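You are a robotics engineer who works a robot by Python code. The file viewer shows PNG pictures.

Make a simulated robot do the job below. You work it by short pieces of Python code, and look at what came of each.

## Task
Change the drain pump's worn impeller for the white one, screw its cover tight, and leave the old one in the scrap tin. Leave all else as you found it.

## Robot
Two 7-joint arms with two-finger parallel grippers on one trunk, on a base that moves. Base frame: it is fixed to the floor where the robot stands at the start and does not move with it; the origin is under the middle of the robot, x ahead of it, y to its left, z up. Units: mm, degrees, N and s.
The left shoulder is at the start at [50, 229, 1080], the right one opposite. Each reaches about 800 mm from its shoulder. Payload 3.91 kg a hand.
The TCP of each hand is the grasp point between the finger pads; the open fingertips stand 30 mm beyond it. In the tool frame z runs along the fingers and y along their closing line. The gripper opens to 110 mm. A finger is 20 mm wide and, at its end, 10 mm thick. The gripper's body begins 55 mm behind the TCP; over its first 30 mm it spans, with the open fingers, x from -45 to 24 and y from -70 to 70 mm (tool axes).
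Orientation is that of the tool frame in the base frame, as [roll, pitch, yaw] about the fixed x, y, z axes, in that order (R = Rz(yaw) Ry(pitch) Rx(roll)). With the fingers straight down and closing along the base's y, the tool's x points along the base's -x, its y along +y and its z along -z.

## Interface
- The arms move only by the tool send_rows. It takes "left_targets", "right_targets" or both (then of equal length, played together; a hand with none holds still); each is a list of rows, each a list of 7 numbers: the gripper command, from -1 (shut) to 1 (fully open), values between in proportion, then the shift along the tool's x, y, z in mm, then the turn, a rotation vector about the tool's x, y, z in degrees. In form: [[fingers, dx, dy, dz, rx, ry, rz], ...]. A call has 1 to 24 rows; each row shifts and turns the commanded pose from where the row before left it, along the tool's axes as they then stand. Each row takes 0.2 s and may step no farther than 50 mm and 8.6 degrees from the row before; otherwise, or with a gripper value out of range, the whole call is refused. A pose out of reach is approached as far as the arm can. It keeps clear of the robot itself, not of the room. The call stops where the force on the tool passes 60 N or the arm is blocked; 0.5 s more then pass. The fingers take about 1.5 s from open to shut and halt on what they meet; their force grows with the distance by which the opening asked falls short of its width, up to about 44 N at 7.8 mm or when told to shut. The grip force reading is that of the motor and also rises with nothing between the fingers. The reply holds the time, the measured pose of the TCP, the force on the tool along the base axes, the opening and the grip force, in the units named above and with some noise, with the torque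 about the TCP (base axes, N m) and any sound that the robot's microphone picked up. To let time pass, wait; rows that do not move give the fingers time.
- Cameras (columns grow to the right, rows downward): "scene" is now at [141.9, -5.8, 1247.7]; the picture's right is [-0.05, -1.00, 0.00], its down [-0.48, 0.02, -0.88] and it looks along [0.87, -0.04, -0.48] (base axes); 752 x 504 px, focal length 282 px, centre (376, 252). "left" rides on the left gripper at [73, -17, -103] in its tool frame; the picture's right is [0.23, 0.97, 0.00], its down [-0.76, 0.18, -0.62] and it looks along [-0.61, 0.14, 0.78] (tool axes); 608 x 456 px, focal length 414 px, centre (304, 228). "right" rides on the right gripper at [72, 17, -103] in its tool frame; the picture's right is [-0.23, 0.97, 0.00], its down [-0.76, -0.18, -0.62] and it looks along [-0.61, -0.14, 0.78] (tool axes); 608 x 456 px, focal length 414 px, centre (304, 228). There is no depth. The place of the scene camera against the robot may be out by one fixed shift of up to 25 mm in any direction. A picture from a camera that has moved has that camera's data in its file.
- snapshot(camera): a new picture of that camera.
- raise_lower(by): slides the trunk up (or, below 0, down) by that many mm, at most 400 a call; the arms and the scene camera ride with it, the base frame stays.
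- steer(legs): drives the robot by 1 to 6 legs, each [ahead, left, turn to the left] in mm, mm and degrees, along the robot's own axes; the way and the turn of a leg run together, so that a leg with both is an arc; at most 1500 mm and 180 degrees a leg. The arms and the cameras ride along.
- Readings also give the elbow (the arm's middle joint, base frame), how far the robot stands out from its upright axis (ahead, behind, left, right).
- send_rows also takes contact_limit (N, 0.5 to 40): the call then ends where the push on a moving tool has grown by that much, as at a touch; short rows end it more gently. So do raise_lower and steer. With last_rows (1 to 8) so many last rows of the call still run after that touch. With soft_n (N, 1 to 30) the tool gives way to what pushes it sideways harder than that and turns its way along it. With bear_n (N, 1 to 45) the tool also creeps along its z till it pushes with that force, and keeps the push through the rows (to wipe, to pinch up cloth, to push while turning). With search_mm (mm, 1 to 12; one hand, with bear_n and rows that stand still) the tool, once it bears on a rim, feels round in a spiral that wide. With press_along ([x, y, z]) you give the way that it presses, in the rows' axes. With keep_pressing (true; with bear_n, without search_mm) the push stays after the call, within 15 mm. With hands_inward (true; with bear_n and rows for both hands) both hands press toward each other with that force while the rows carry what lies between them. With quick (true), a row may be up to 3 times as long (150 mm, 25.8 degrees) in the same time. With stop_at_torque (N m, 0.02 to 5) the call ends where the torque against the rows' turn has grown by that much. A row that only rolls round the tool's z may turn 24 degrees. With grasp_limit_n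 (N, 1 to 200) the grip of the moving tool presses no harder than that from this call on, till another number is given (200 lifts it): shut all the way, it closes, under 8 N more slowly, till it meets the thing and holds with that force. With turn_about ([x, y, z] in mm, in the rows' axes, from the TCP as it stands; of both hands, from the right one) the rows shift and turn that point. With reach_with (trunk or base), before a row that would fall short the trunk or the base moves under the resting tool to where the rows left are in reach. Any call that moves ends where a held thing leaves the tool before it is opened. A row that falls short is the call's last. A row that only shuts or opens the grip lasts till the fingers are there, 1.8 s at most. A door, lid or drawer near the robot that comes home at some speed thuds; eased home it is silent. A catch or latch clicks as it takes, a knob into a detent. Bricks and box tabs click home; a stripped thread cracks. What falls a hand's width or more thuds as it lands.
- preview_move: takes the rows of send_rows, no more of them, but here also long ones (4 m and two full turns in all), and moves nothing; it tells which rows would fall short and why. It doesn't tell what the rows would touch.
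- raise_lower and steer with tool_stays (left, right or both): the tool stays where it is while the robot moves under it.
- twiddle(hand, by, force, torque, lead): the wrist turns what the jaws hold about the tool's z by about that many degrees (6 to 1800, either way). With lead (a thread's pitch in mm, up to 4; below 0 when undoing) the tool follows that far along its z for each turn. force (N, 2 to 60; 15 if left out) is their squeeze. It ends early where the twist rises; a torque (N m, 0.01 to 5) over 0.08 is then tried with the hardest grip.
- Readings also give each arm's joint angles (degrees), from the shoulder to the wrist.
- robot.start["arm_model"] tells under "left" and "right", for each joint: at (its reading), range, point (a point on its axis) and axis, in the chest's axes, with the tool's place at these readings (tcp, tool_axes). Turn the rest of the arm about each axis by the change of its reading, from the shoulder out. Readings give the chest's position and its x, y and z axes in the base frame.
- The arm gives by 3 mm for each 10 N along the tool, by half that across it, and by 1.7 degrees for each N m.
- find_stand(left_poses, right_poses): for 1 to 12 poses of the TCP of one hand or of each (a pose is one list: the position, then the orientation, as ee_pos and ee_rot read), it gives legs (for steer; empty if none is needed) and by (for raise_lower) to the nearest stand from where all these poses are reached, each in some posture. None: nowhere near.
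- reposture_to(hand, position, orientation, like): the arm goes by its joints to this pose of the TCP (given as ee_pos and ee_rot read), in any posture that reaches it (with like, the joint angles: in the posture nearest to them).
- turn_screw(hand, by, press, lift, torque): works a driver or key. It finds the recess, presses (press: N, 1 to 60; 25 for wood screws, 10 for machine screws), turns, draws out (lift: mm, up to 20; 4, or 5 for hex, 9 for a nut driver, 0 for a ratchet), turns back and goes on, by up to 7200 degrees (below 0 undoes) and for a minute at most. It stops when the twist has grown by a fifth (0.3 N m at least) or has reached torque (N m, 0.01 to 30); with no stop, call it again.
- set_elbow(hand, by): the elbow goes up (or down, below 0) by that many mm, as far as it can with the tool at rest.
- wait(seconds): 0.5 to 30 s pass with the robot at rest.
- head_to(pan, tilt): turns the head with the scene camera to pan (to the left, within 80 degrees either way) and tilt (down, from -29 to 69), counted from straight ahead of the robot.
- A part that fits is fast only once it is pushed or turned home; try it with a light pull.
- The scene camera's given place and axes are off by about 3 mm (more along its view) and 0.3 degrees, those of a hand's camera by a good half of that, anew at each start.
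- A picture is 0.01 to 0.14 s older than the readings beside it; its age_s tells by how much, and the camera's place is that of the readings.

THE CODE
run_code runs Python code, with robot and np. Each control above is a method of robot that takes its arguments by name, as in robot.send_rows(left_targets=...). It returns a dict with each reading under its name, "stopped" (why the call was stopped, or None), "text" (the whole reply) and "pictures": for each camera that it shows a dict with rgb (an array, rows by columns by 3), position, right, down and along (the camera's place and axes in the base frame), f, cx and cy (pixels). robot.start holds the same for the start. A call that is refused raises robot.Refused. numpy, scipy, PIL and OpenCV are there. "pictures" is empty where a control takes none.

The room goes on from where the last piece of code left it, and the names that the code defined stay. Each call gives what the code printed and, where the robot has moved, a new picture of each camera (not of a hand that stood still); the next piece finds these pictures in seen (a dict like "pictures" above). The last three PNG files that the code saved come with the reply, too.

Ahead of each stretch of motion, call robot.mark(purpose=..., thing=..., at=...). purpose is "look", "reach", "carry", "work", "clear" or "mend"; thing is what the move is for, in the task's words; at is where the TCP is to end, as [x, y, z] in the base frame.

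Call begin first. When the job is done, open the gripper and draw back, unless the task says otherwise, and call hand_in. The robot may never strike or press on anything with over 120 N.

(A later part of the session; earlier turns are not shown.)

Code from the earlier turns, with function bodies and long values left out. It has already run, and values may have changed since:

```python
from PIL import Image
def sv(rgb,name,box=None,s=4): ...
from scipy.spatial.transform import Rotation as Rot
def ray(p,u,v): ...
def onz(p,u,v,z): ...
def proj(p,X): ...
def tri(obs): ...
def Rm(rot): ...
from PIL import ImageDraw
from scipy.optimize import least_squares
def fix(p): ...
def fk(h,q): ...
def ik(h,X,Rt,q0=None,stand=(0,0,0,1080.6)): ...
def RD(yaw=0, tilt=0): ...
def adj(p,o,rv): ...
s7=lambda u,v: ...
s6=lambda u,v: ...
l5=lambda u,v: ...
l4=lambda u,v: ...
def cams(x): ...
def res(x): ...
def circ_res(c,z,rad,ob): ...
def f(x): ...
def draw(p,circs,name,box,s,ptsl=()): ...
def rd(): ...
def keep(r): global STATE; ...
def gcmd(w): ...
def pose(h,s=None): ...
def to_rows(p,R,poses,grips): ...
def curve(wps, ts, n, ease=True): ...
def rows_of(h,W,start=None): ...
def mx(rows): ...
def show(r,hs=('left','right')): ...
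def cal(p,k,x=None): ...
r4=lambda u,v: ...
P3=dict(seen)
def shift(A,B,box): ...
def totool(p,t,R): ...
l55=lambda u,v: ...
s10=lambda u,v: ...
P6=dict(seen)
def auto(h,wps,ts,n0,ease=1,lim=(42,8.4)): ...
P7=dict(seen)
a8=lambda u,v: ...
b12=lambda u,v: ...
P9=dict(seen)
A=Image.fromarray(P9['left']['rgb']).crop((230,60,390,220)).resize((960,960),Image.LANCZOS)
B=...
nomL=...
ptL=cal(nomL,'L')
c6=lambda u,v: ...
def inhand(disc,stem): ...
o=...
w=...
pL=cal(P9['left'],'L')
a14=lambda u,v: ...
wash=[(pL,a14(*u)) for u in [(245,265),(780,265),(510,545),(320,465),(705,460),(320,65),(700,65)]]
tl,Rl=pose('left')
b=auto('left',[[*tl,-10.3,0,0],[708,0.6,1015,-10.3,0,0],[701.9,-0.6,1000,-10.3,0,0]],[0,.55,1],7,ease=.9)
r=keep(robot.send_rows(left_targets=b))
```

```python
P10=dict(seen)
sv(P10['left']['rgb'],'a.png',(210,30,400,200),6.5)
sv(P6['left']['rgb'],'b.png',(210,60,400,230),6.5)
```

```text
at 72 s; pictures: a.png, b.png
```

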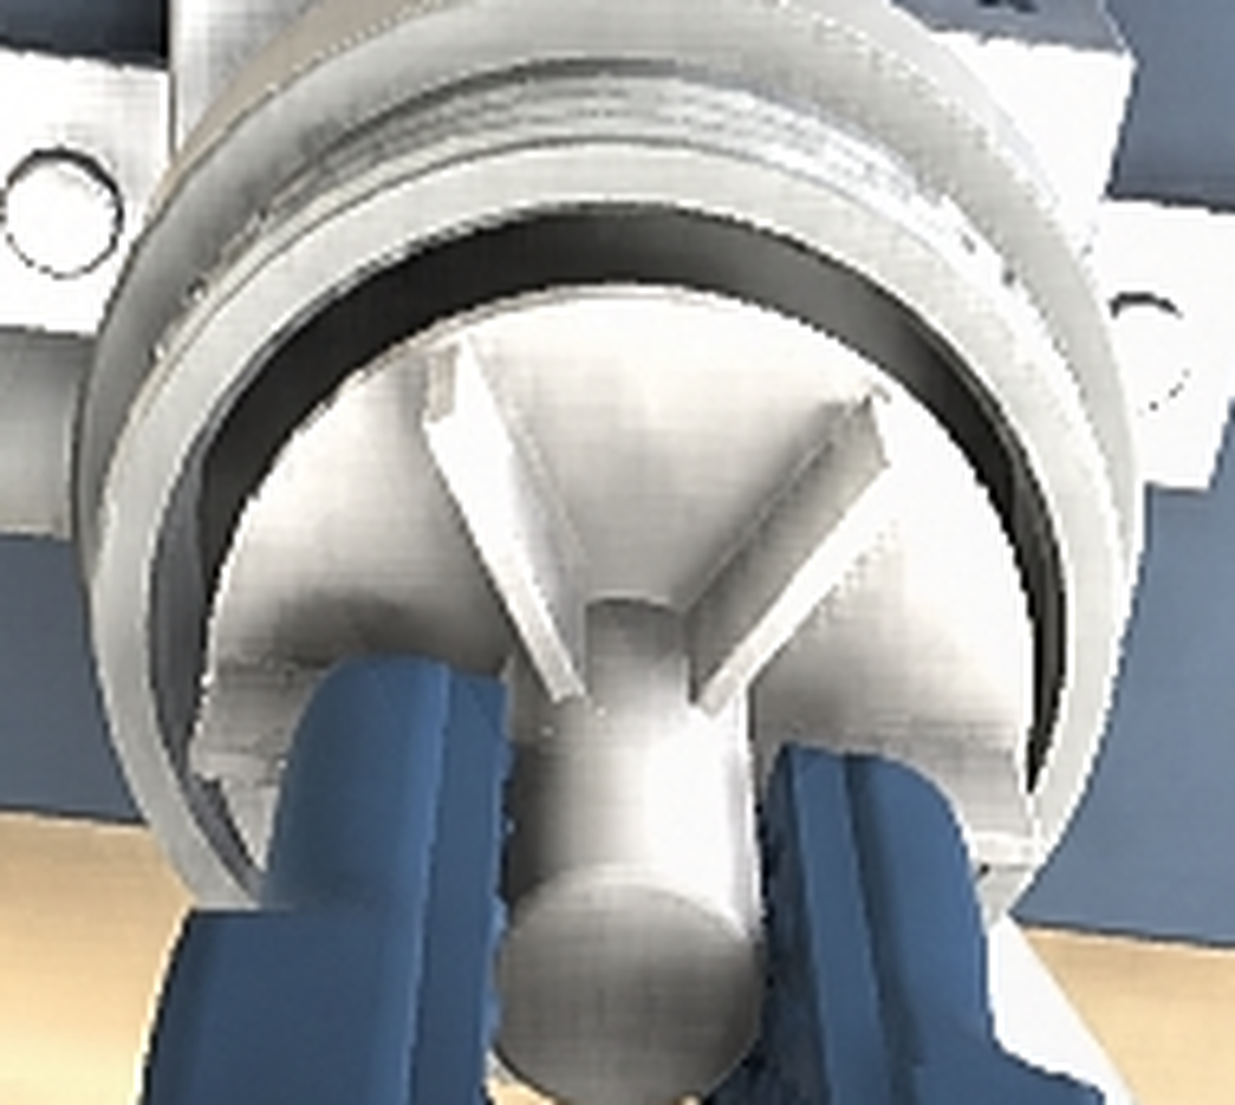

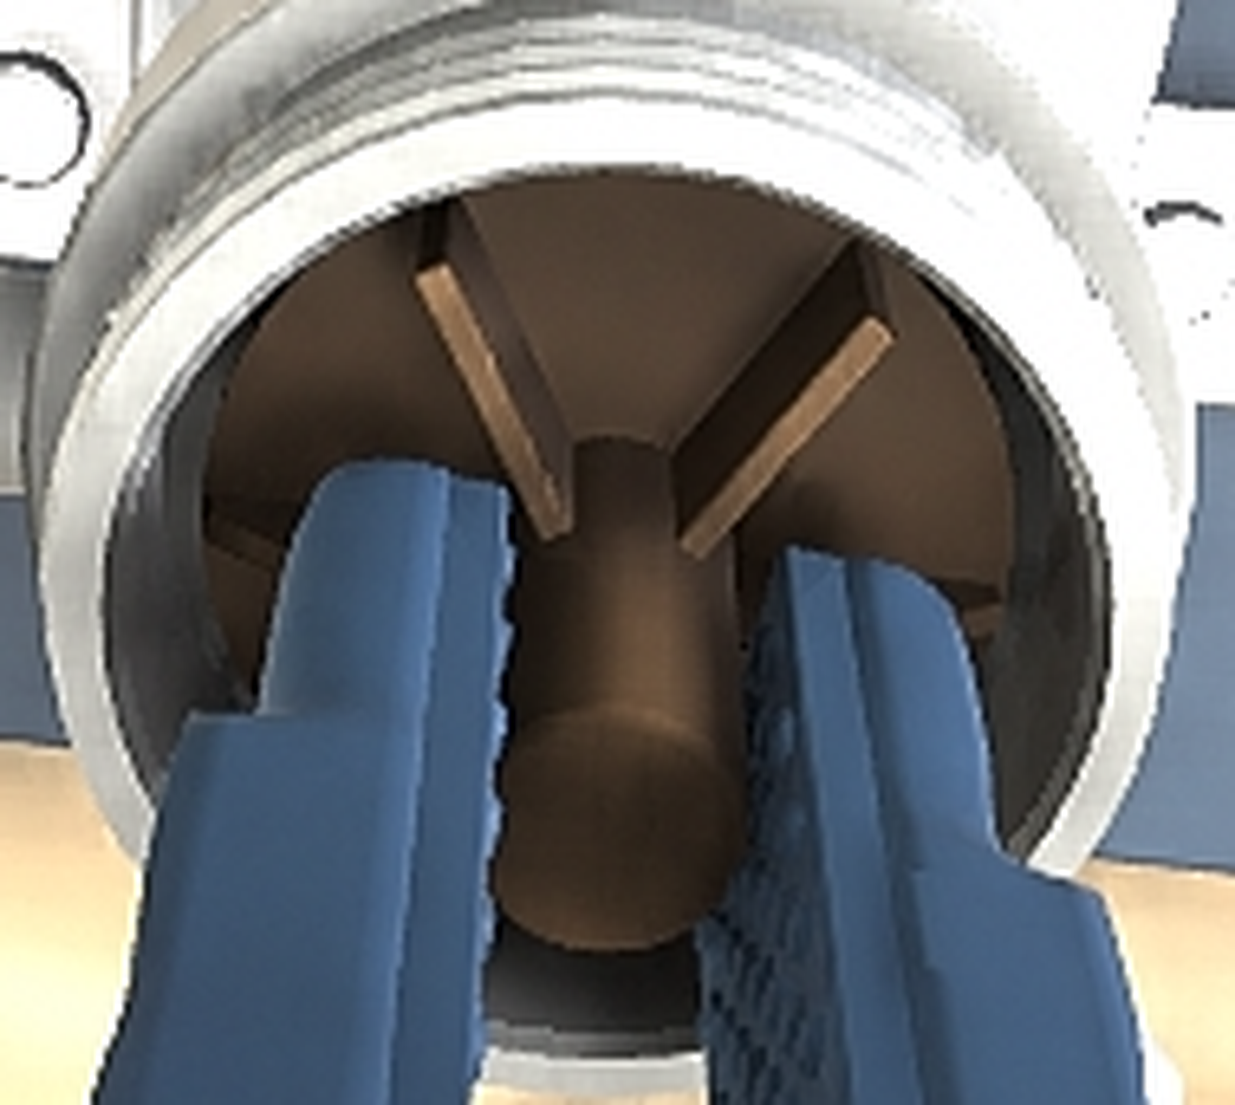

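```python
n1=[(ptL,(210+u/6.5,30+v/6.5)) for u,v in [(148,620),(200,435),(340,275),(620,203),(880,285),(1020,450),(1068,640),(1040,810),(185,790)]]
n0=[(ptL,(210+u/6.5,60+v/6.5)) for u,v in [(103,600),(160,405),(330,230),(620,163),(880,240),(1050,410),(1114,620),(1070,810),(140,775),(600,1057)]]
q0=least_squares(lambda x:circ_res(x[:2],30.4,x[2],n0),[0,0,28]);print('ref neck',np.round(q0.x,2),np.round(q0.fun,1),'old',o)
q1=least_squares(lambda x:circ_res(x[:2],51.3,x[2],n1),[0,0,28]);print('now neck',np.round(q1.x,2),np.round(q1.fun,1),'white',w)
err=(q1.x[:2]-w[:2])-(q0.x[:2]-o[:2]);print('move along tool x,y',err)
```

```text
ref neck [ 1.27 -0.08 28.17] [ 0.   0.   0.3  0.  -0.3 -0.4  0.1  0.5 -0.1 -0.2] old [ 1.28997691  0.1330517  13.28215906]
now neck [ 2.21 -0.17 28.52] [ 0.  -0.   0.4  0.  -0.  -0.4 -0.2  0.6 -0.3] white [ 3.78070946  0.22781136 12.66344236]
move along tool x,y [-1.55429884 -0.18755379]
at 72 s; pictures: none, as the robot has not moved
```

```python
robot.mark(purpose="work",thing="white impeller",at=[702.5,-0.4,979])
r=keep(robot.send_rows(left_targets=[[-1,-0.7,-0.3,3,0,0,0]]+[[-1,0,0,3,0,0,0]]*7,contact_limit=6));show(r,['left'])
```

```text
t 74.6 stopped stopped in row 8 (left hand): the force on the tool changed by as much as was asked; the commanded pose now lies on the row's line, as far along as the tool got
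left [702.7, -0.1, 978.5] [179.9, 0.0, 169.8] F [0.6, 2.8, -1.1] T [0.01, 0.0, 0.01] w 14.0 44.1 q [105.5, 25.9, -90.0, 111.8, -74.6, 91.2, -89.0] el [740.7, 298.8, 1159.7]
left joints allow a turn about the tool's z of: [80.0, -300.0]
heard: snap
stopped in row 8 (left hand): the force on the tool changed by as much as was asked; the commanded pose now lies on the row's line, as far along as the tool got
at 75 s; pictures: scene, left
```

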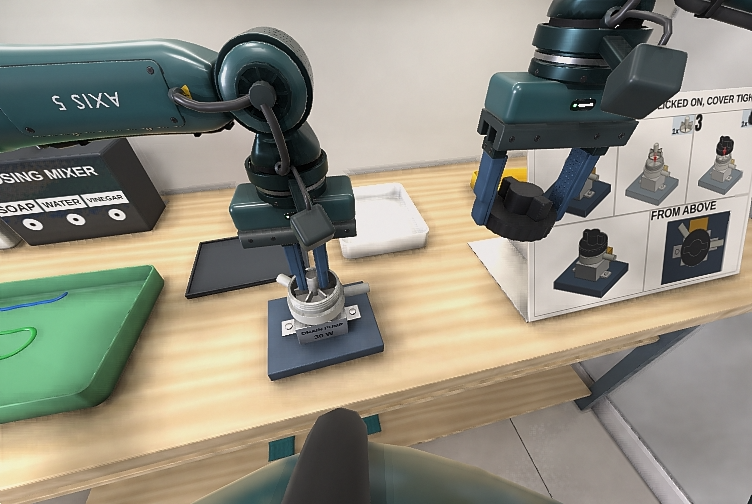

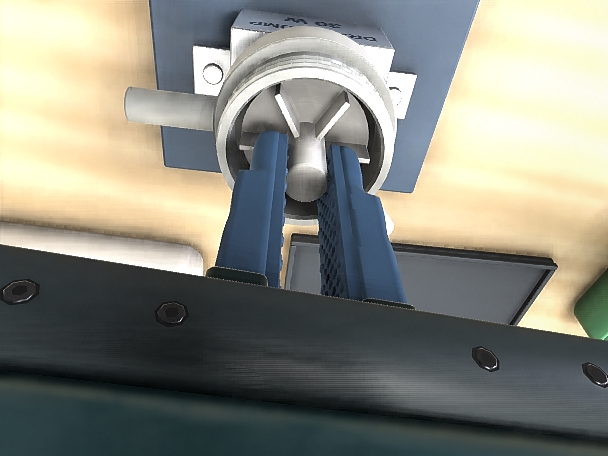

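```python
robot.mark(purpose="work",thing="white impeller",at=[702.7,-0.1,978.5])
z=[-1,0,0,0,0,0,0]
r=keep(robot.send_rows(left_targets=[[-1,0,0,2.2,0,0,0]]*2+[z,z]));show(r,['left'])
fz=r['left_wrist_force'][2]
up=max(fz,0)*0.3+1.5 if fz>3 else 0
r=keep(robot.send_rows(left_targets=[[-1,0,0,-up/2,0,0,0]]*2+[z,z]));show(r,['left'])
```

```text
t 75.5 stopped None
left [702.7, -0.1, 978.5] [179.8, 0.1, 169.8] F [2.3, 7.0, 9.8] T [0.1, 0.1, -0.03] w 14.0 43.8 q [105.4, 25.8, -90.0, 111.7, -74.7, 91.3, -89.0] el [742.6, 295.7, 1155.7]
left joints allow a turn about the tool's z of: [80.0, -300.0]
t 76.4 stopped None
left [702.7, -0.2, 978.5] [179.8, 0.2, 169.7] F [0.4, 5.9, 0.3] T [-0.04, -0.03, -0.04] w 14.0 44.6 q [105.4, 25.8, -89.9, 111.7, -74.7, 91.4, -89.0] el [742.6, 295.7, 1155.7]
left joints allow a turn about the tool's z of: [80.0, -300.0]
at 76 s; pictures: scene
```

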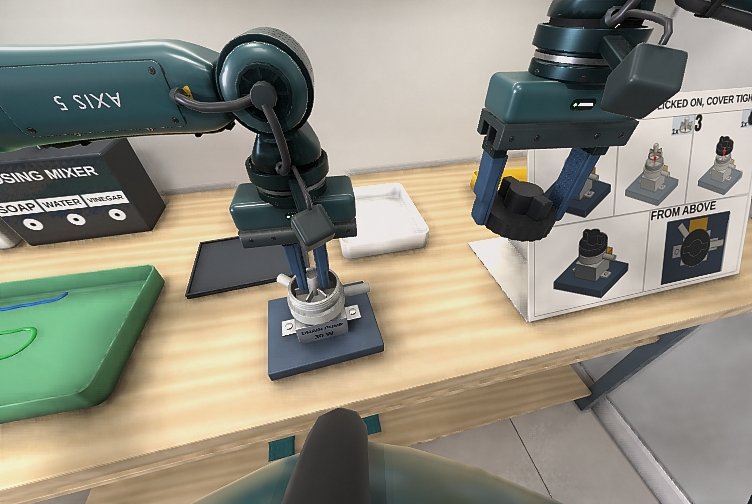

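```python
r=keep(robot.send_rows(left_targets=[[-1,0,0.2,-1.0,0,0,0]]*2+[z,z]));show(r,['left'])
```

```text
t 77.3 stopped None
left [702.7, -0.1, 978.5] [179.8, 0.1, 169.7] F [-1.2, 4.5, -6.3] T [-0.05, -0.08, -0.06] w 14.0 44.3 q [105.4, 25.9, -89.9, 111.8, -74.6, 91.4, -89.0] el [742.6, 295.7, 1155.7]
left joints allow a turn about the tool's z of: [80.0, -300.0]
at 77 s; pictures: scene
```

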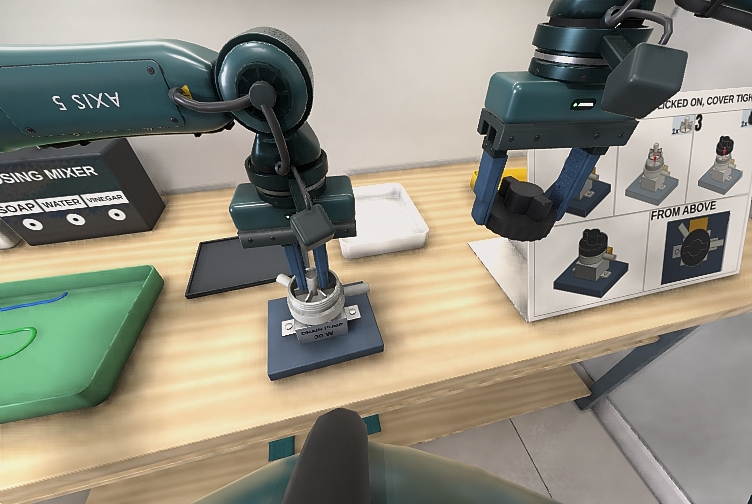

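```python
from scipy.ndimage import map_coordinates, gaussian_filter
nomR=dict(position=np.array([72,17.0,-103.4]),right=np.array([-0.228,0.9737,0]),down=np.array([-0.7612,-0.1782,-0.6236]),along=np.array([-0.6072,-0.1422,0.7817]),f=413.8,cx=304,cy=228)
def avg(n=6):
    return np.mean([robot.snapshot(camera='right')['pictures']['right']['rgb'].astype(float) for _ in range(n)],0)
cur=avg()
def enh(a): 
    g=a.astype(float).mean(2);return np.log(g+5)
def edges(img,x,circs,win=4):
    G=gaussian_filter(enh(img),0.8);out=[]
    Rt=Rot.from_rotvec(np.radians([x[3],x[4],0])).as_matrix()
    for ci,(dz,rad,angs) in enumerate(circs):
        for a in np.radians(angs):
            X=lambda rr:x[:3]+Rt@np.array([rr*np.cos(a),rr*np.sin(a),dz])
            u=proj(nomR,X(rad));t=proj(nomR,x[:3]+Rt@np.array([rad*np.cos(a+.01),rad*np.sin(a+.01),dz]))-u;n=np.array([t[1],-t[0]]);n/=np.linalg.norm(n)
            s=np.arange(-win,win+.01,.1);pp=u[None]+s[:,None]*n
            v=map_coordinates(G,[pp[:,1]-.5,pp[:,0]-.5],order=3);g=np.abs(np.gradient(v));k=g.argmax()
            if 2<k<len(s)-3: out.append((ci,pp[k],g[k]))
    return out
def fitcover(img,x0,circs,name):
    x=np.array(x0,float)
    for it in range(3):
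        E=edges(img,x,circs,win=(4,2.5,2)[it])
        def f(x):
            Rt=Rot.from_rotvec(np.radians([x[3],x[4],0])).as_matrix();o=[]
            for ci,u,g in E:
                c0,dd=ray(nomR,*u);c0=Rt.T@(c0-x[:3]);dd=Rt.T@dd;P=c0+dd*(circs[ci][0]-c0[2])/dd[2]
                o.append(np.hypot(P[0],P[1])-circs[ci][1])
            return o
        q=least_squares(f,x,loss='soft_l1',f_scale=.15);x=q.x
    im=Image.fromarray(np.clip((img/255.)**.55*255,0,255).astype(np.uint8)).crop((180,30,440,290)).resize((1040,1040),Image.LANCZOS);d=ImageDraw.Draw(im)
    for ci,u,g in E: v=(u-[180,30])*4;d.ellipse([v[0]-1.5,v[1]-1.5,v[0]+1.5,v[1]+1.5],fill='red')
    im.save(name);print(np.round(x,2),np.std(q.fun),len(E));return x
circs=[(0,35.9,list(range(-55,56,4))+list(range(112,150,3))+list(range(205,248,3))),(-21.4,15.9,range(0,360,6))]
xa=fitcover(P3['right']['rgb'].astype(float),[-.8,1,15,0,0],circs,'a.png')
xb=fitcover(cur,[-.3,1,16.5,0,-1],circs,'b.png')
import os;print(sorted(os.listdir('.'))[:60])
```

```text
[-0.86  1.44 15.18 -0.49  0.25] 0.1911001400592977 110
[-1.2   1.39 17.59 -0.91 -0.24] 0.20582467620986494 97
['.link', '.mark', '.new', '.shown', 'a.png', 'b.png', 'c.png', 'now.json', 'pics', 'printed.txt']
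at 77 s; pictures: a.png, b.png
```

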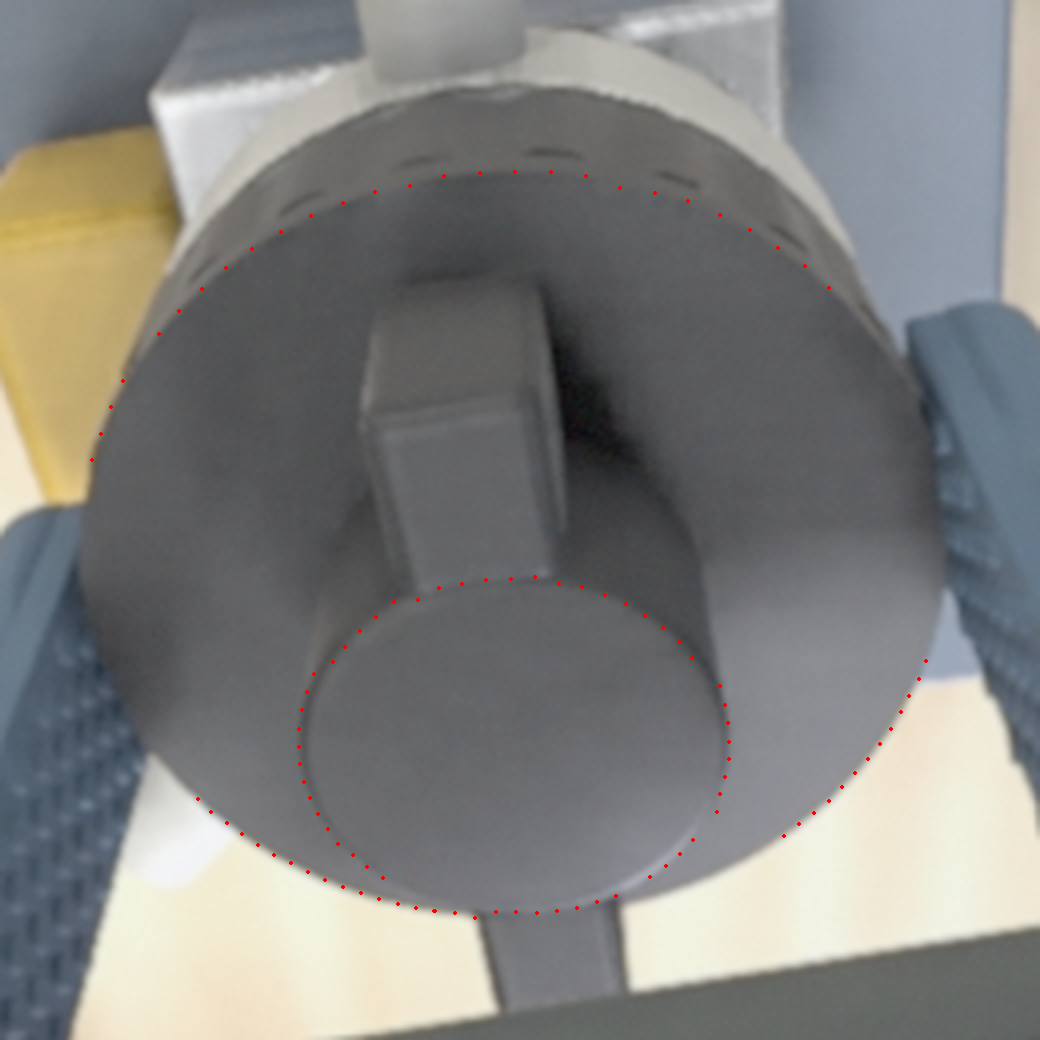

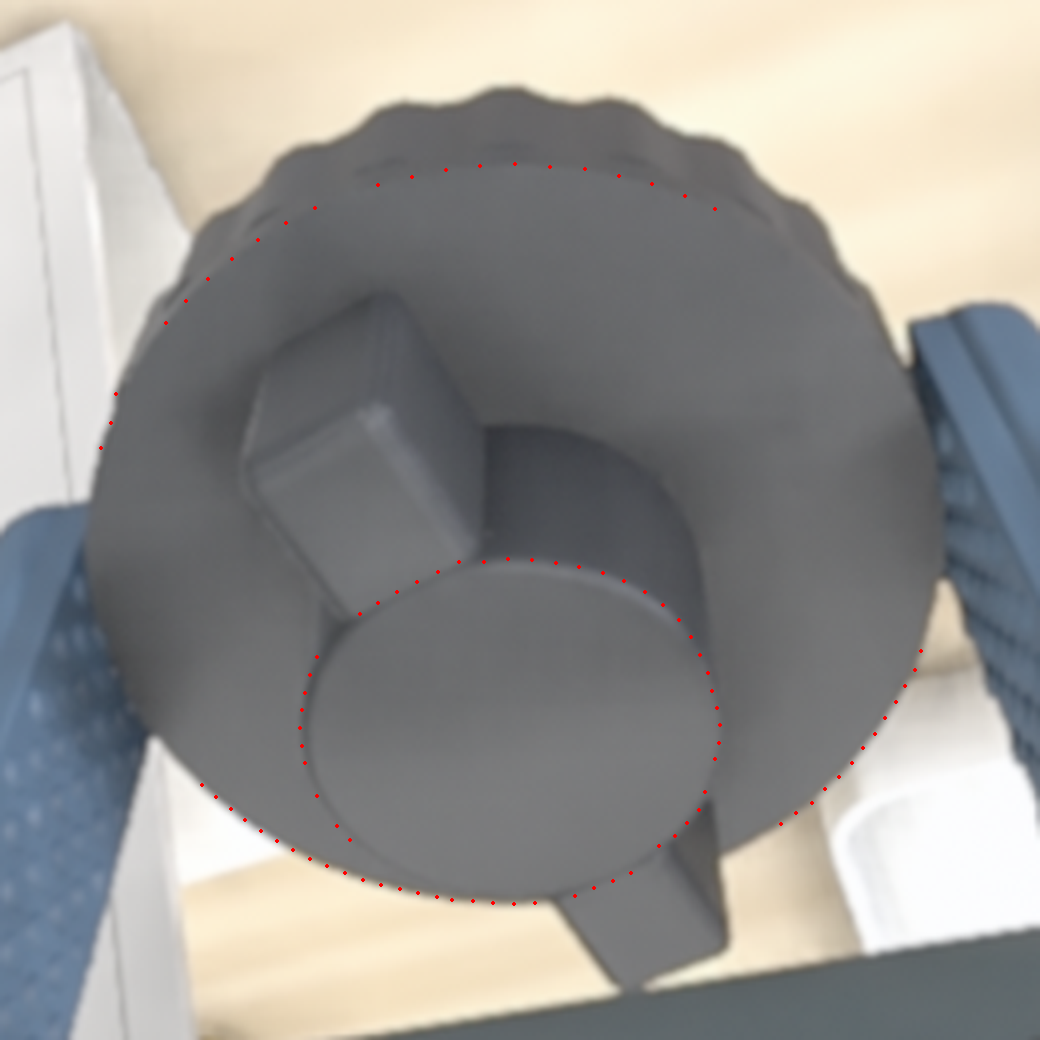

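```python
robot.mark(purpose="clear",thing="white impeller",at=[745,250,1075])
r=keep(robot.send_rows(left_targets=[[gcmd(25),0,0,1.0,0,0,0]]));show(r)
t,R=pose('right');tl,Rl=pose('left')
WL=curve([[*tl,-10.3,0,25],[703,2,1018,-10.3,0,25],[720,110,1060,-12,0,45],[745,250,1075,-15,0,70]],[0,.25,.62,1],14,ease=.8)
WL=np.vstack([WL]+[WL[-1:]]*7)
W=curve([[*t,-14.9,0,0],[678,-85,1056,16,0,0],[699.9,-2,1030,42,0,0],[699.9,0.1,1012,50,0,0]],[0,.42,.8,1],15,ease=.8)
W=np.vstack([np.array([[*t,-14.9,0,0]]*6),W])
a,b=rows_of('right',W),rows_of('left',WL);print(mx(a),mx(b),np.round(WL[:,1]-W[:,1]))
pv=robot.preview_move(right_targets=a,left_targets=b)['text'];print(pv)
if pv.startswith('every row') and mx(a)[1]<8.5 and r['left_grip_width']>20:
    robot.mark(purpose="carry",thing="drain pump's cover",at=[700,0,1012])
    r=keep(robot.send_rows(right_targets=a,left_targets=b));show(r)
```

```text
t 78.0 stopped None
left [702.6, -1.8, 980.6] [-179.7, -0.1, 169.7] F [0.8, -0.5, -0.5] T [0.02, 0.04, 0.0] w 24.7 0.0 q [105.4, 26.0, -89.6, 111.8, -74.4, 91.2, -89.1] el [741.0, 295.7, 1156.7]
right [636.5, -219.2, 1067.5] [179.7, 0.0, 165.0] F [-0.3, -0.6, -0.6] T [-0.04, -0.01, 0.02] w 70.9 43.6 q [113.6, 48.2, -82.8, 115.3, -64.4, 104.8, -108.8] el [460.3, -447.4, 1172.3]
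left joints allow a turn about the tool's z of: [80.0, -300.0]
(np.float64(29.6), np.float64(7.3)) (np.float64(40.3), np.float64(0.6)) [218. 218. 219. 220. 225. 248. 272. 296. 311. 321. 323. 319. 311. 299.
 273. 257. 252. 251. 250. 250. 250.]
every row is in reach
t 82.5 stopped None
left [744.1, 251.5, 1075.3] [179.9, 0.1, 165.3] F [-0.9, 0.9, -0.1] T [0.0, -0.01, 0.01] w 70.1 0.0 q [112.2, 69.1, -78.3, 117.4, -66.5, 114.2, -125.3] el [633.2, 498.8, 1139.4]
right [698.2, -1.1, 1009.7] [-179.9, 0.0, -129.7] F [-0.1, -0.2, 0.4] T [0.01, 0.0, 0.0] w 70.9 44.1 q [103.7, 7.4, -82.7, 97.0, -75.4, 97.1, -154.0] el [607.4, -283.1, 1161.8]
left joints allow a turn about the tool's z of: [40.0, -300.0]
right joints allow a turn about the tool's z of: [360.0, -20.0]
at 83 s; pictures: scene, right, left
```

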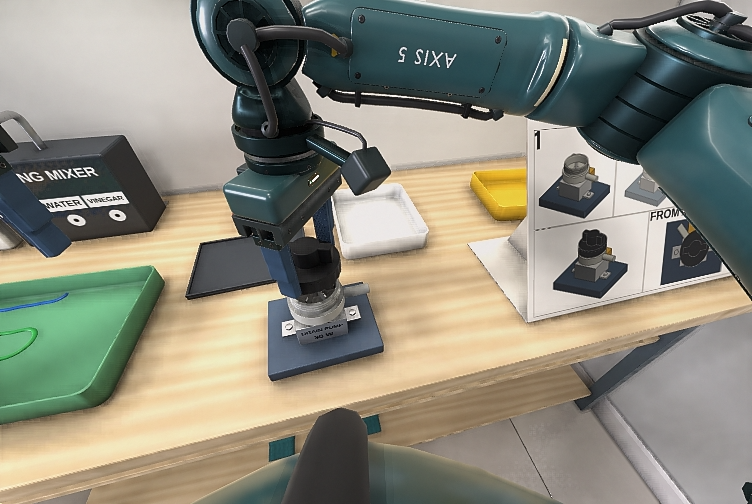

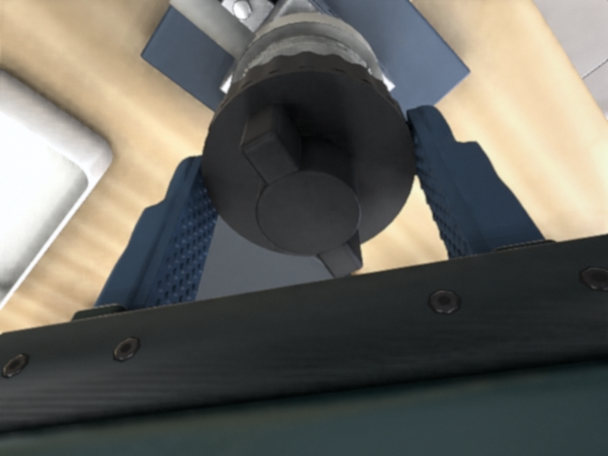

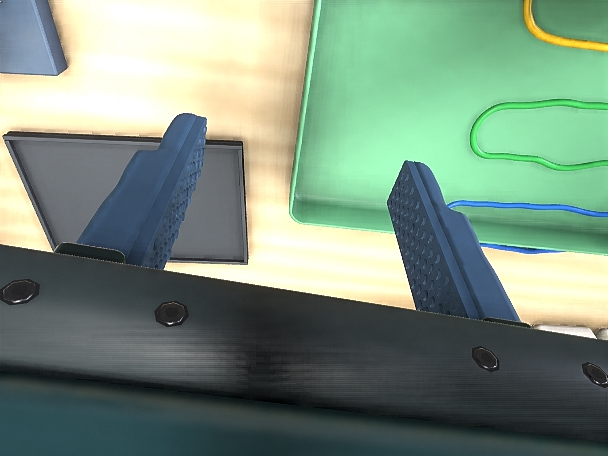

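```python
sv(seen['scene']['rgb'],'a.png',(265,230,375,345),9)
t,R=pose('right')
b=rows_of('right',curve([[*t,50.3,0,0],[699.9,0.0,992,50.3,0,0]],[0,1],3,ease=.5))
robot.mark(purpose="carry",thing="drain pump's cover",at=[700,0,981])
r=keep(robot.send_rows(right_targets=b));show(r,['right'])
t,R=pose('right');e=R.T@np.array([699.9-t[0],0-t[1],0]);print(e)
if np.linalg.norm(e)<0.7:e*=0
r=keep(robot.send_rows(right_targets=[[-1,e[0],e[1],2,0,0,0]]+[[-1,0,0,2.5,0,0,0]]*6,contact_limit=4));show(r,['right'])
```

```text
t 83.4 stopped None
right [702.2, 0.6, 993.4] [-179.9, 0.0, -129.9] F [0.5, -0.4, -0.6] T [0.01, -0.03, 0.0] w 70.9 43.8 q [102.1, 7.2, -84.2, 97.4, -77.2, 95.7, -154.0] el [612.9, -283.9, 1146.7]
right joints allow a turn about the tool's z of: [360.0, -20.0]
[ 1.93563324  1.37960797 -0.00240787]
t 85.3 stopped stopped in row 7 (right hand): the force on the tool changed by as much as was asked; the commanded pose now lies on the row's line, as far along as the tool got
right [699.3, -0.4, 979.9] [-179.6, 0.0, -129.8] F [-0.2, 0.1, 0.1] T [-0.24, -0.12, -0.02] w 70.9 44.2 q [101.1, 7.5, -85.1, 98.6, -78.5, 94.8, -153.3] el [615.2, -285.1, 1142.5]
right joints allow a turn about the tool's z of: [360.0, -20.0]
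stopped in row 7 (right hand): the force on the tool changed by as much as was asked; the commanded pose now lies on the row's line, as far along as the tool got
at 85 s; pictures: scene, right, a.png
```

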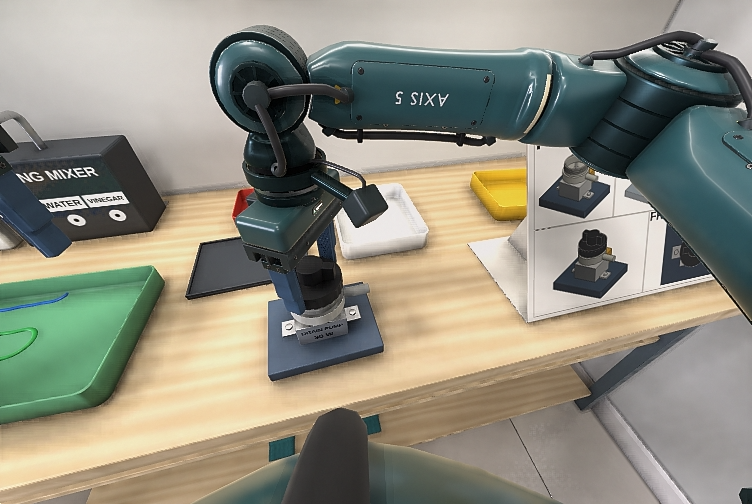

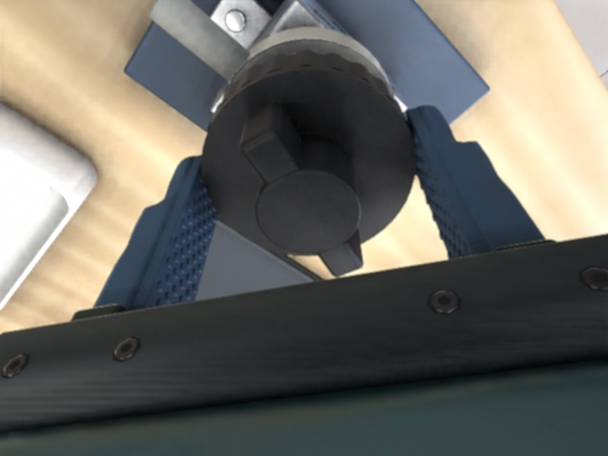

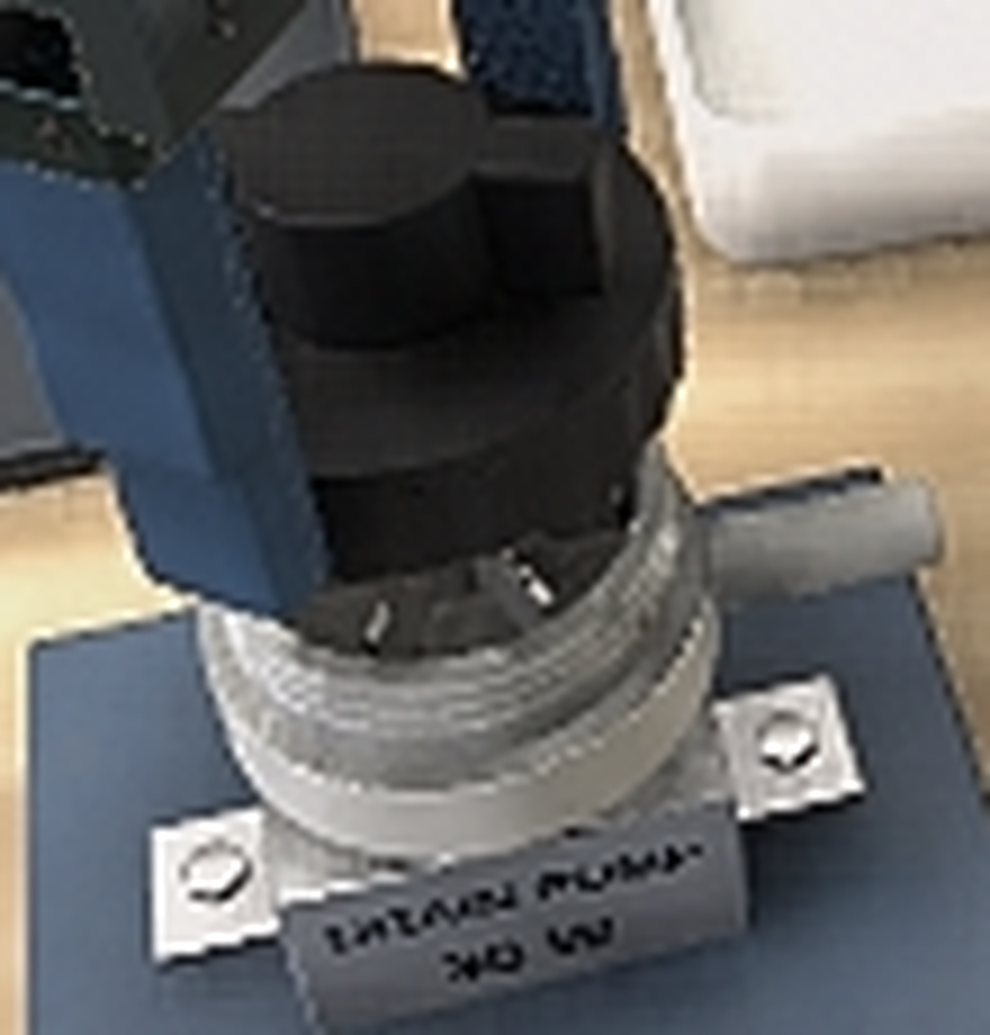

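```python
robot.mark(purpose="work",thing="drain pump's cover",at=[700,0,976.3])
r=keep(robot.send_rows(right_targets=[[-1,0,0,0.8,0,0,8.4]]+[[-1,0,0,0.4,0,0,14]]*2+[[-1,0,0,0.19,0,0,17]]*17,stop_at_torque=0.6));show(r,['right'])
```

```text
t 89.9 stopped None
right [699.5, -1.7, 977.6] [-179.5, 0.2, -95.4] F [0.7, -1.8, 3.0] T [-0.08, -0.21, 0.03] w 70.9 44.0 q [133.8, 0.5, -119.1, 99.2, -45.6, 62.8, 156.0] el [548.5, -232.2, 1287.7]
right joints allow a turn about the tool's z of: [40.0, -340.0]
at 90 s; pictures: scene, right
```

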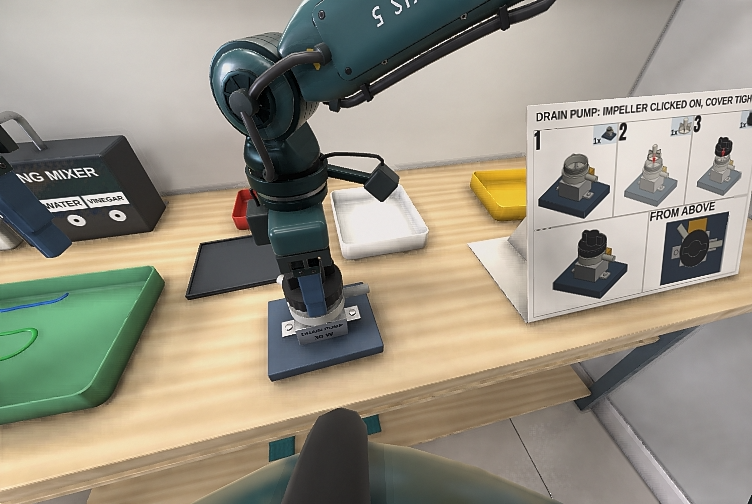

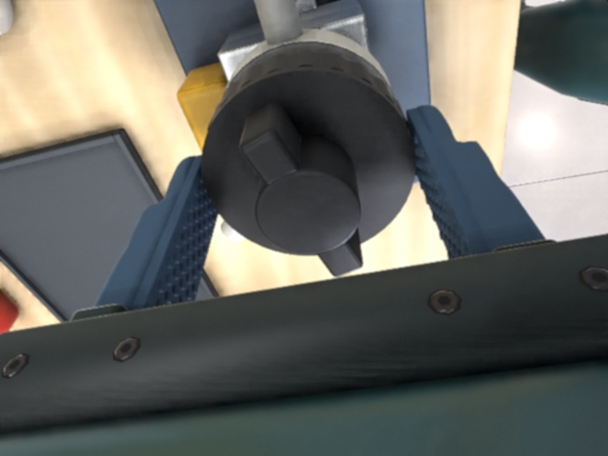

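```python
def stroke(dz=0.0,torque=0.6,n=19):
    g=gcmd(86)
    r=keep(robot.send_rows(right_targets=[[g,0,0,0,0,0,0]]+[[g,0,0,dz/14,0,0,-23.1]]*14+[[g,0,0,0,0,0,0]]));show(r,['right'])
    t,R=pose('right');e=R.T@np.array([699.9-t[0],-0.1-t[1],0])
    pre=[[gcmd(80),e[0],e[1],0,0,0,0]] if np.linalg.norm(e)>2.2 else []
    r=keep(robot.send_rows(right_targets=pre+[[-1,0,0,0,0,0,0]]));show(r,['right'])
    r=keep(robot.send_rows(right_targets=[[-1,0,0,0.19,0,0,17]]*n,stop_at_torque=torque));show(r,['right'])
    return r
robot.mark(purpose="work",thing="drain pump's cover",at=[700,0,972])
r=stroke(dz=1.0)
```

```text
t 93.5 stopped None
right [700.0, 0.0, 975.5] [179.6, 0.1, -131.8] F [0.3, 0.2, 0.2] T [-0.02, 0.03, -0.01] w 86.1 0.0 q [99.6, 7.7, -84.8, 98.9, -79.3, 94.7, -151.4] el [611.2, -285.9, 1137.2]
right joints allow a turn about the tool's z of: [360.0, -20.0]
t 94.8 stopped None
right [700.9, -1.1, 974.2] [179.9, -0.1, -131.9] F [2.7, -0.8, 0.6] T [0.02, 0.06, 0.01] w 70.8 43.7 q [99.6, 7.7, -84.9, 98.9, -79.4, 94.7, -151.2] el [611.2, -285.9, 1137.2]
right joints allow a turn about the tool's z of: [360.0, -20.0]
t 99.0 stopped None
right [700.7, -0.9, 972.1] [179.8, -0.1, -95.2] F [0.6, -1.3, 2.7] T [-0.01, 0.03, 0.05] w 70.8 43.9 q [131.4, 0.9, -117.8, 98.8, -47.8, 64.3, 157.0] el [556.9, -233.2, 1280.4]
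right joints allow a turn about the tool's z of: [40.0, -340.0]
at 99 s; pictures: scene, right
```

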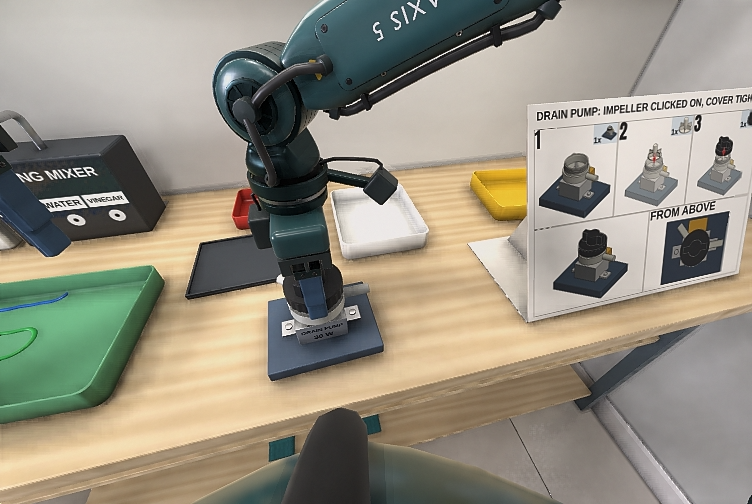

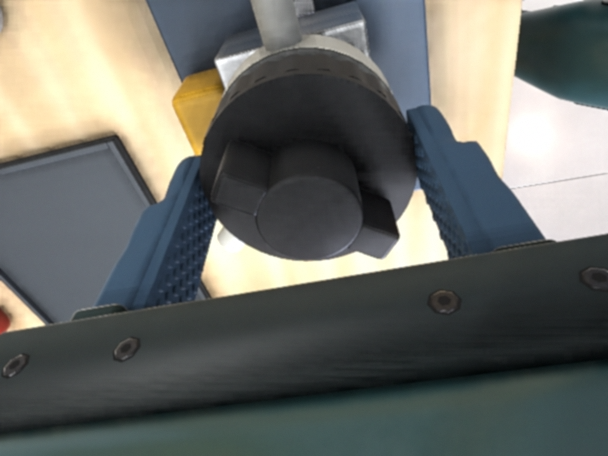

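```python
xc=fitcover(avg(3),[-.8,1.4,14.5,0,0],circs,'a.png')
print('rim top now',r['right_ee_pos'][2]-xc[2],'at the start',966.7-xa[2])
```

```text
[-1.04  1.43 14.71 -0.18  0.1 ] 0.21769386299072524 108
rim top now 957.3851615686996 at the start 951.5177927956497
at 99 s; pictures: a.png
```

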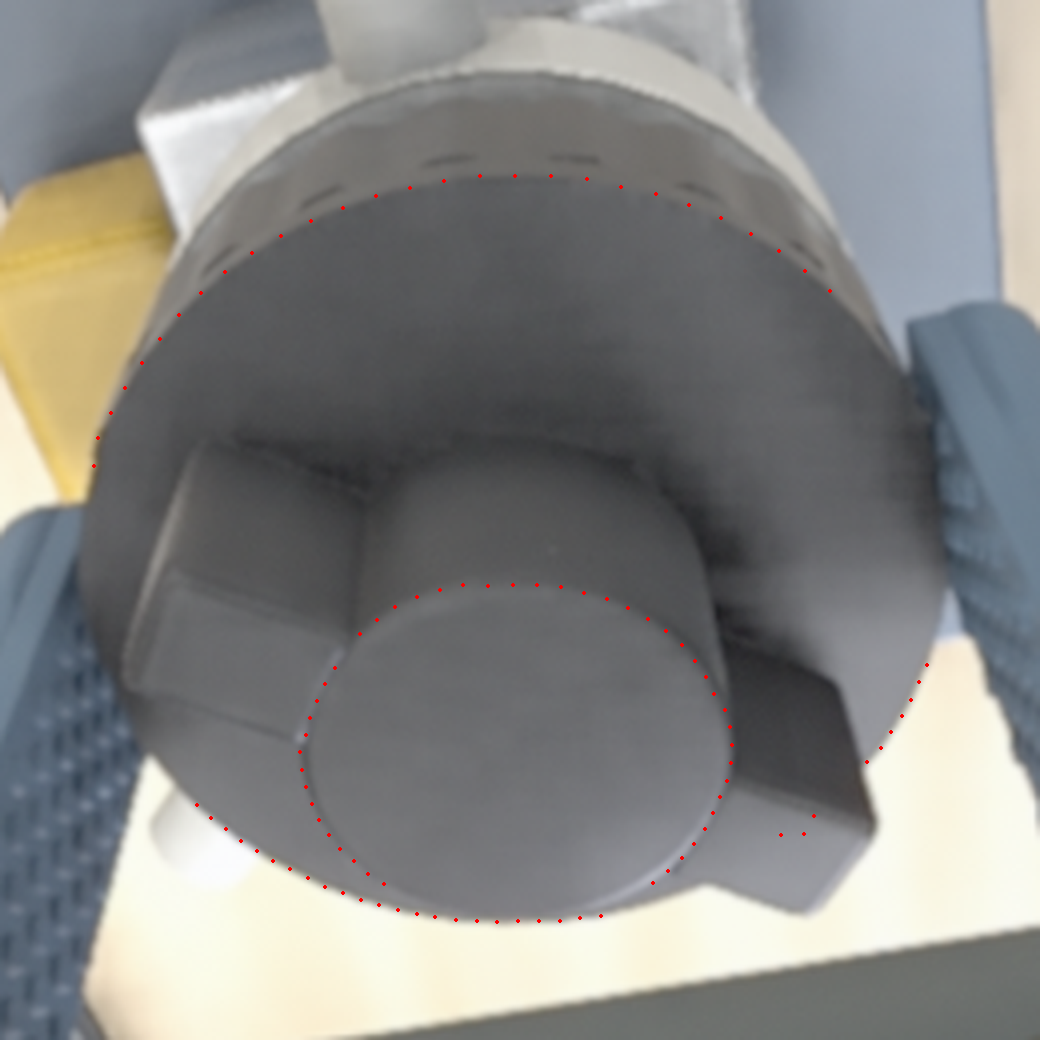

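```python
robot.mark(purpose="work",thing="drain pump's cover",at=[700,0,968.5])
r=stroke(dz=-0.5)
```

```text
t 102.9 stopped None
right [699.3, -0.1, 970.0] [-180.0, 0.0, -131.1] F [-0.4, 0.2, -0.1] T [-0.01, -0.02, 0.01] w 86.1 0.1 q [99.3, 7.7, -85.3, 99.3, -79.9, 94.3, -151.8] el [612.8, -286.8, 1135.6]
right joints allow a turn about the tool's z of: [360.0, -20.0]
t 104.0 stopped None
right [700.8, -1.1, 970.0] [-180.0, -0.1, -131.5] F [2.6, -3.2, 0.3] T [0.02, 0.0, -0.02] w 70.8 44.6 q [99.4, 7.6, -85.4, 99.2, -80.0, 94.3, -151.4] el [613.6, -287.2, 1139.0]
right joints allow a turn about the tool's z of: [360.0, -20.0]
t 108.3 stopped None
right [701.2, -0.5, 968.1] [-179.9, -0.3, -94.7] F [2.7, -3.1, 0.0] T [0.08, 0.09, 0.04] w 70.8 43.9 q [130.2, 1.3, -117.1, 99.3, -49.9, 64.3, 157.9] el [557.0, -241.2, 1275.8]
right joints allow a turn about the tool's z of: [40.0, -340.0]
at 108 s; pictures: scene, right
```

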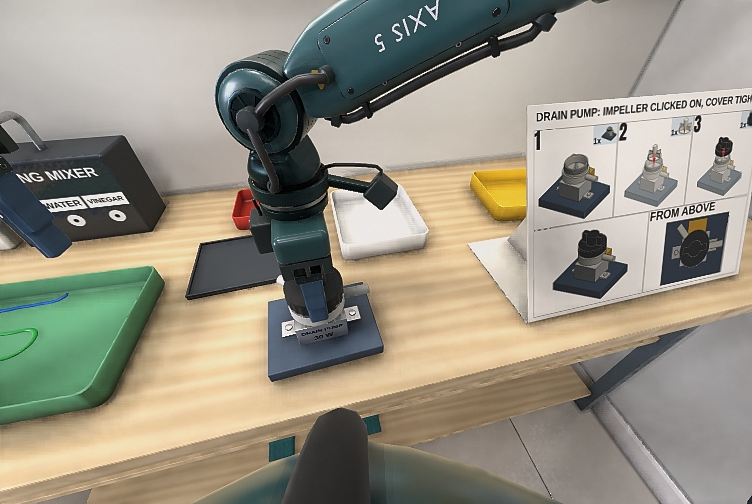

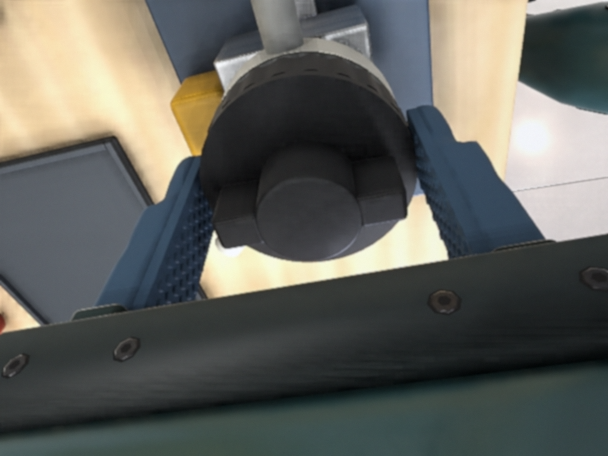

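```python
robot.mark(purpose="work",thing="drain pump's cover",at=[700,0,966])
r=stroke(dz=-1.0,torque=0.3,n=13)
if not r['stopped']:
    r=keep(robot.send_rows(right_targets=[[-1,0,0,0.06,0,0,6]]*15,stop_at_torque=0.6));show(r,['right'])
```

```text
t 112.5 stopped None
right [698.6, 1.0, 968.7] [-179.9, 0.0, -130.7] F [-0.9, 0.7, -0.3] T [0.01, -0.03, 0.01] w 85.8 0.1 q [99.0, 7.6, -85.7, 99.5, -80.3, 93.9, -151.9] el [613.5, -283.8, 1134.7]
right joints allow a turn about the tool's z of: [360.0, -20.0]
t 113.5 stopped None
right [701.2, -0.3, 967.3] [-179.9, -0.1, -131.3] F [1.3, -2.7, -0.1] T [-0.05, 0.03, -0.03] w 71.0 44.1 q [99.0, 7.6, -85.8, 99.3, -80.4, 94.0, -151.5] el [613.5, -284.9, 1135.6]
right joints allow a turn about the tool's z of: [360.0, -20.0]
t 115.5 stopped stopped in row 8 (right hand): the torque grew by the amount asked; the commanded pose is now the measured one
right [698.6, 1.8, 966.1] [179.9, -0.1, 120.1] F [1.0, 2.4, -0.9] T [-0.01, 0.04, 0.22] w 70.4 44.5 q [105.4, 7.8, -92.2, 99.4, -74.9, 87.3, -44.3] el [607.3, -289.6, 1167.1]
right joints allow a turn about the tool's z of: [260.0, -130.0]
stopped in row 8 (right hand): the torque grew by the amount asked; the commanded pose is now the measured one
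at 116 s; pictures: scene, right
```

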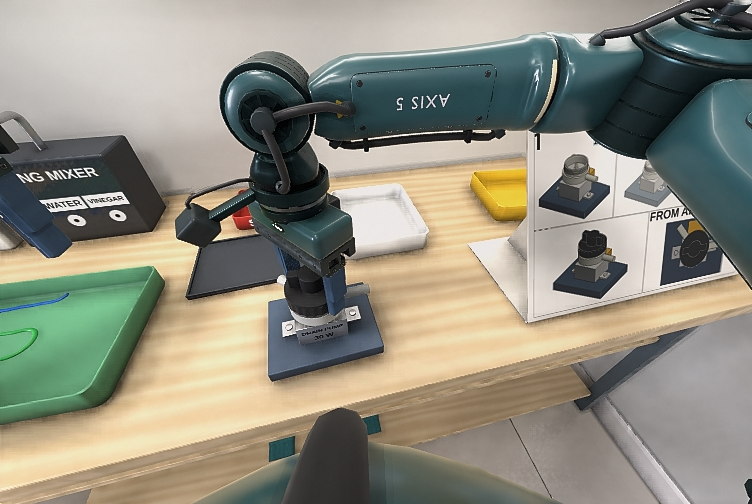

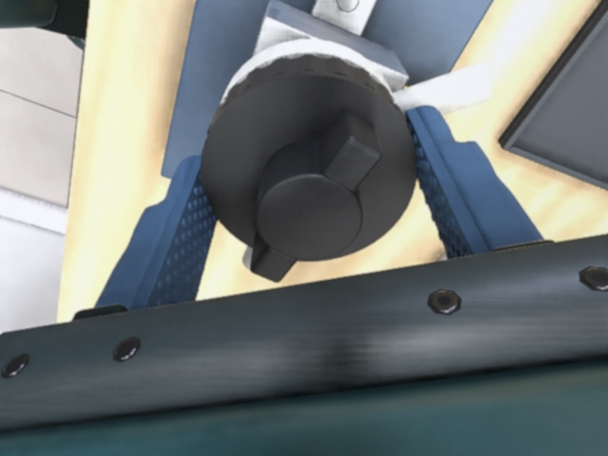

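```python
P11=dict(seen);y0=r['right_ee_rot'][2]
robot.mark(purpose="work",thing="drain pump's cover",at=[699,1,966])
r=keep(robot.send_rows(right_targets=[[-1,0,0,0.02,0,0,2]]*15,stop_at_torque=0.7));show(r,['right']);print('turned',y0-r['right_ee_rot'][2])
```

```text
t 117.5 stopped stopped in row 8 (right hand): the torque grew by the amount asked; the commanded pose is now the measured one
right [698.7, 1.8, 966.0] [179.9, 0.0, 109.9] F [0.7, 0.8, 0.4] T [0.01, 0.0, 0.08] w 70.4 44.2 q [105.9, 7.7, -92.8, 99.3, -74.5, 86.8, -34.4] el [606.7, -283.8, 1166.6]
right joints allow a turn about the tool's z of: [250.0, -140.0]
stopped in row 8 (right hand): the torque grew by the amount asked; the commanded pose is now the measured one
turned 10.199999999999989
at 117 s; pictures: scene, right
```

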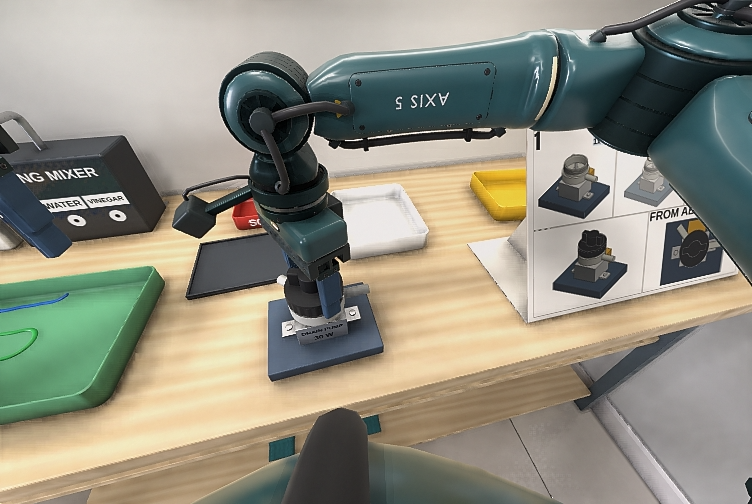

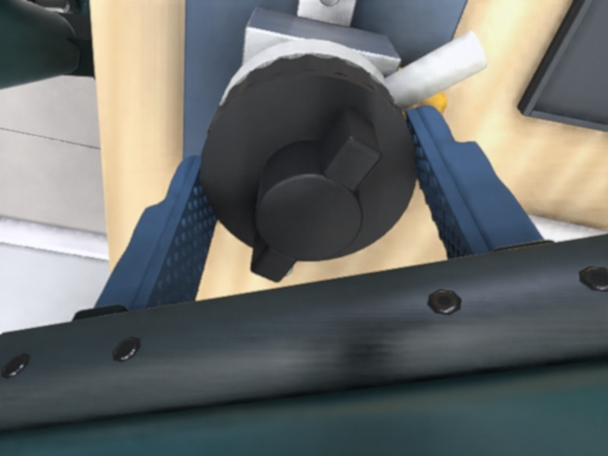

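```python
y1=r['right_ee_rot'][2];z=[-1,0,0,0,0,0,0]
r=keep(robot.send_rows(right_targets=[[-1,0,0,0,0,0,0.8]]*3+[z]*3));show(r,['right']);print('turned',y1-r['right_ee_rot'][2])
```

```text
t 118.7 stopped None
right [698.7, 1.8, 966.0] [179.9, 0.0, 109.8] F [3.3, 1.7, 0.6] T [0.02, 0.05, 1.28] w 70.4 44.2 q [105.9, 7.8, -92.7, 99.4, -74.5, 86.8, -34.2] el [606.8, -288.0, 1168.7]
right joints allow a turn about the tool's z of: [240.0, -140.0]
turned 0.10000000000000853
at 119 s; pictures: scene
```

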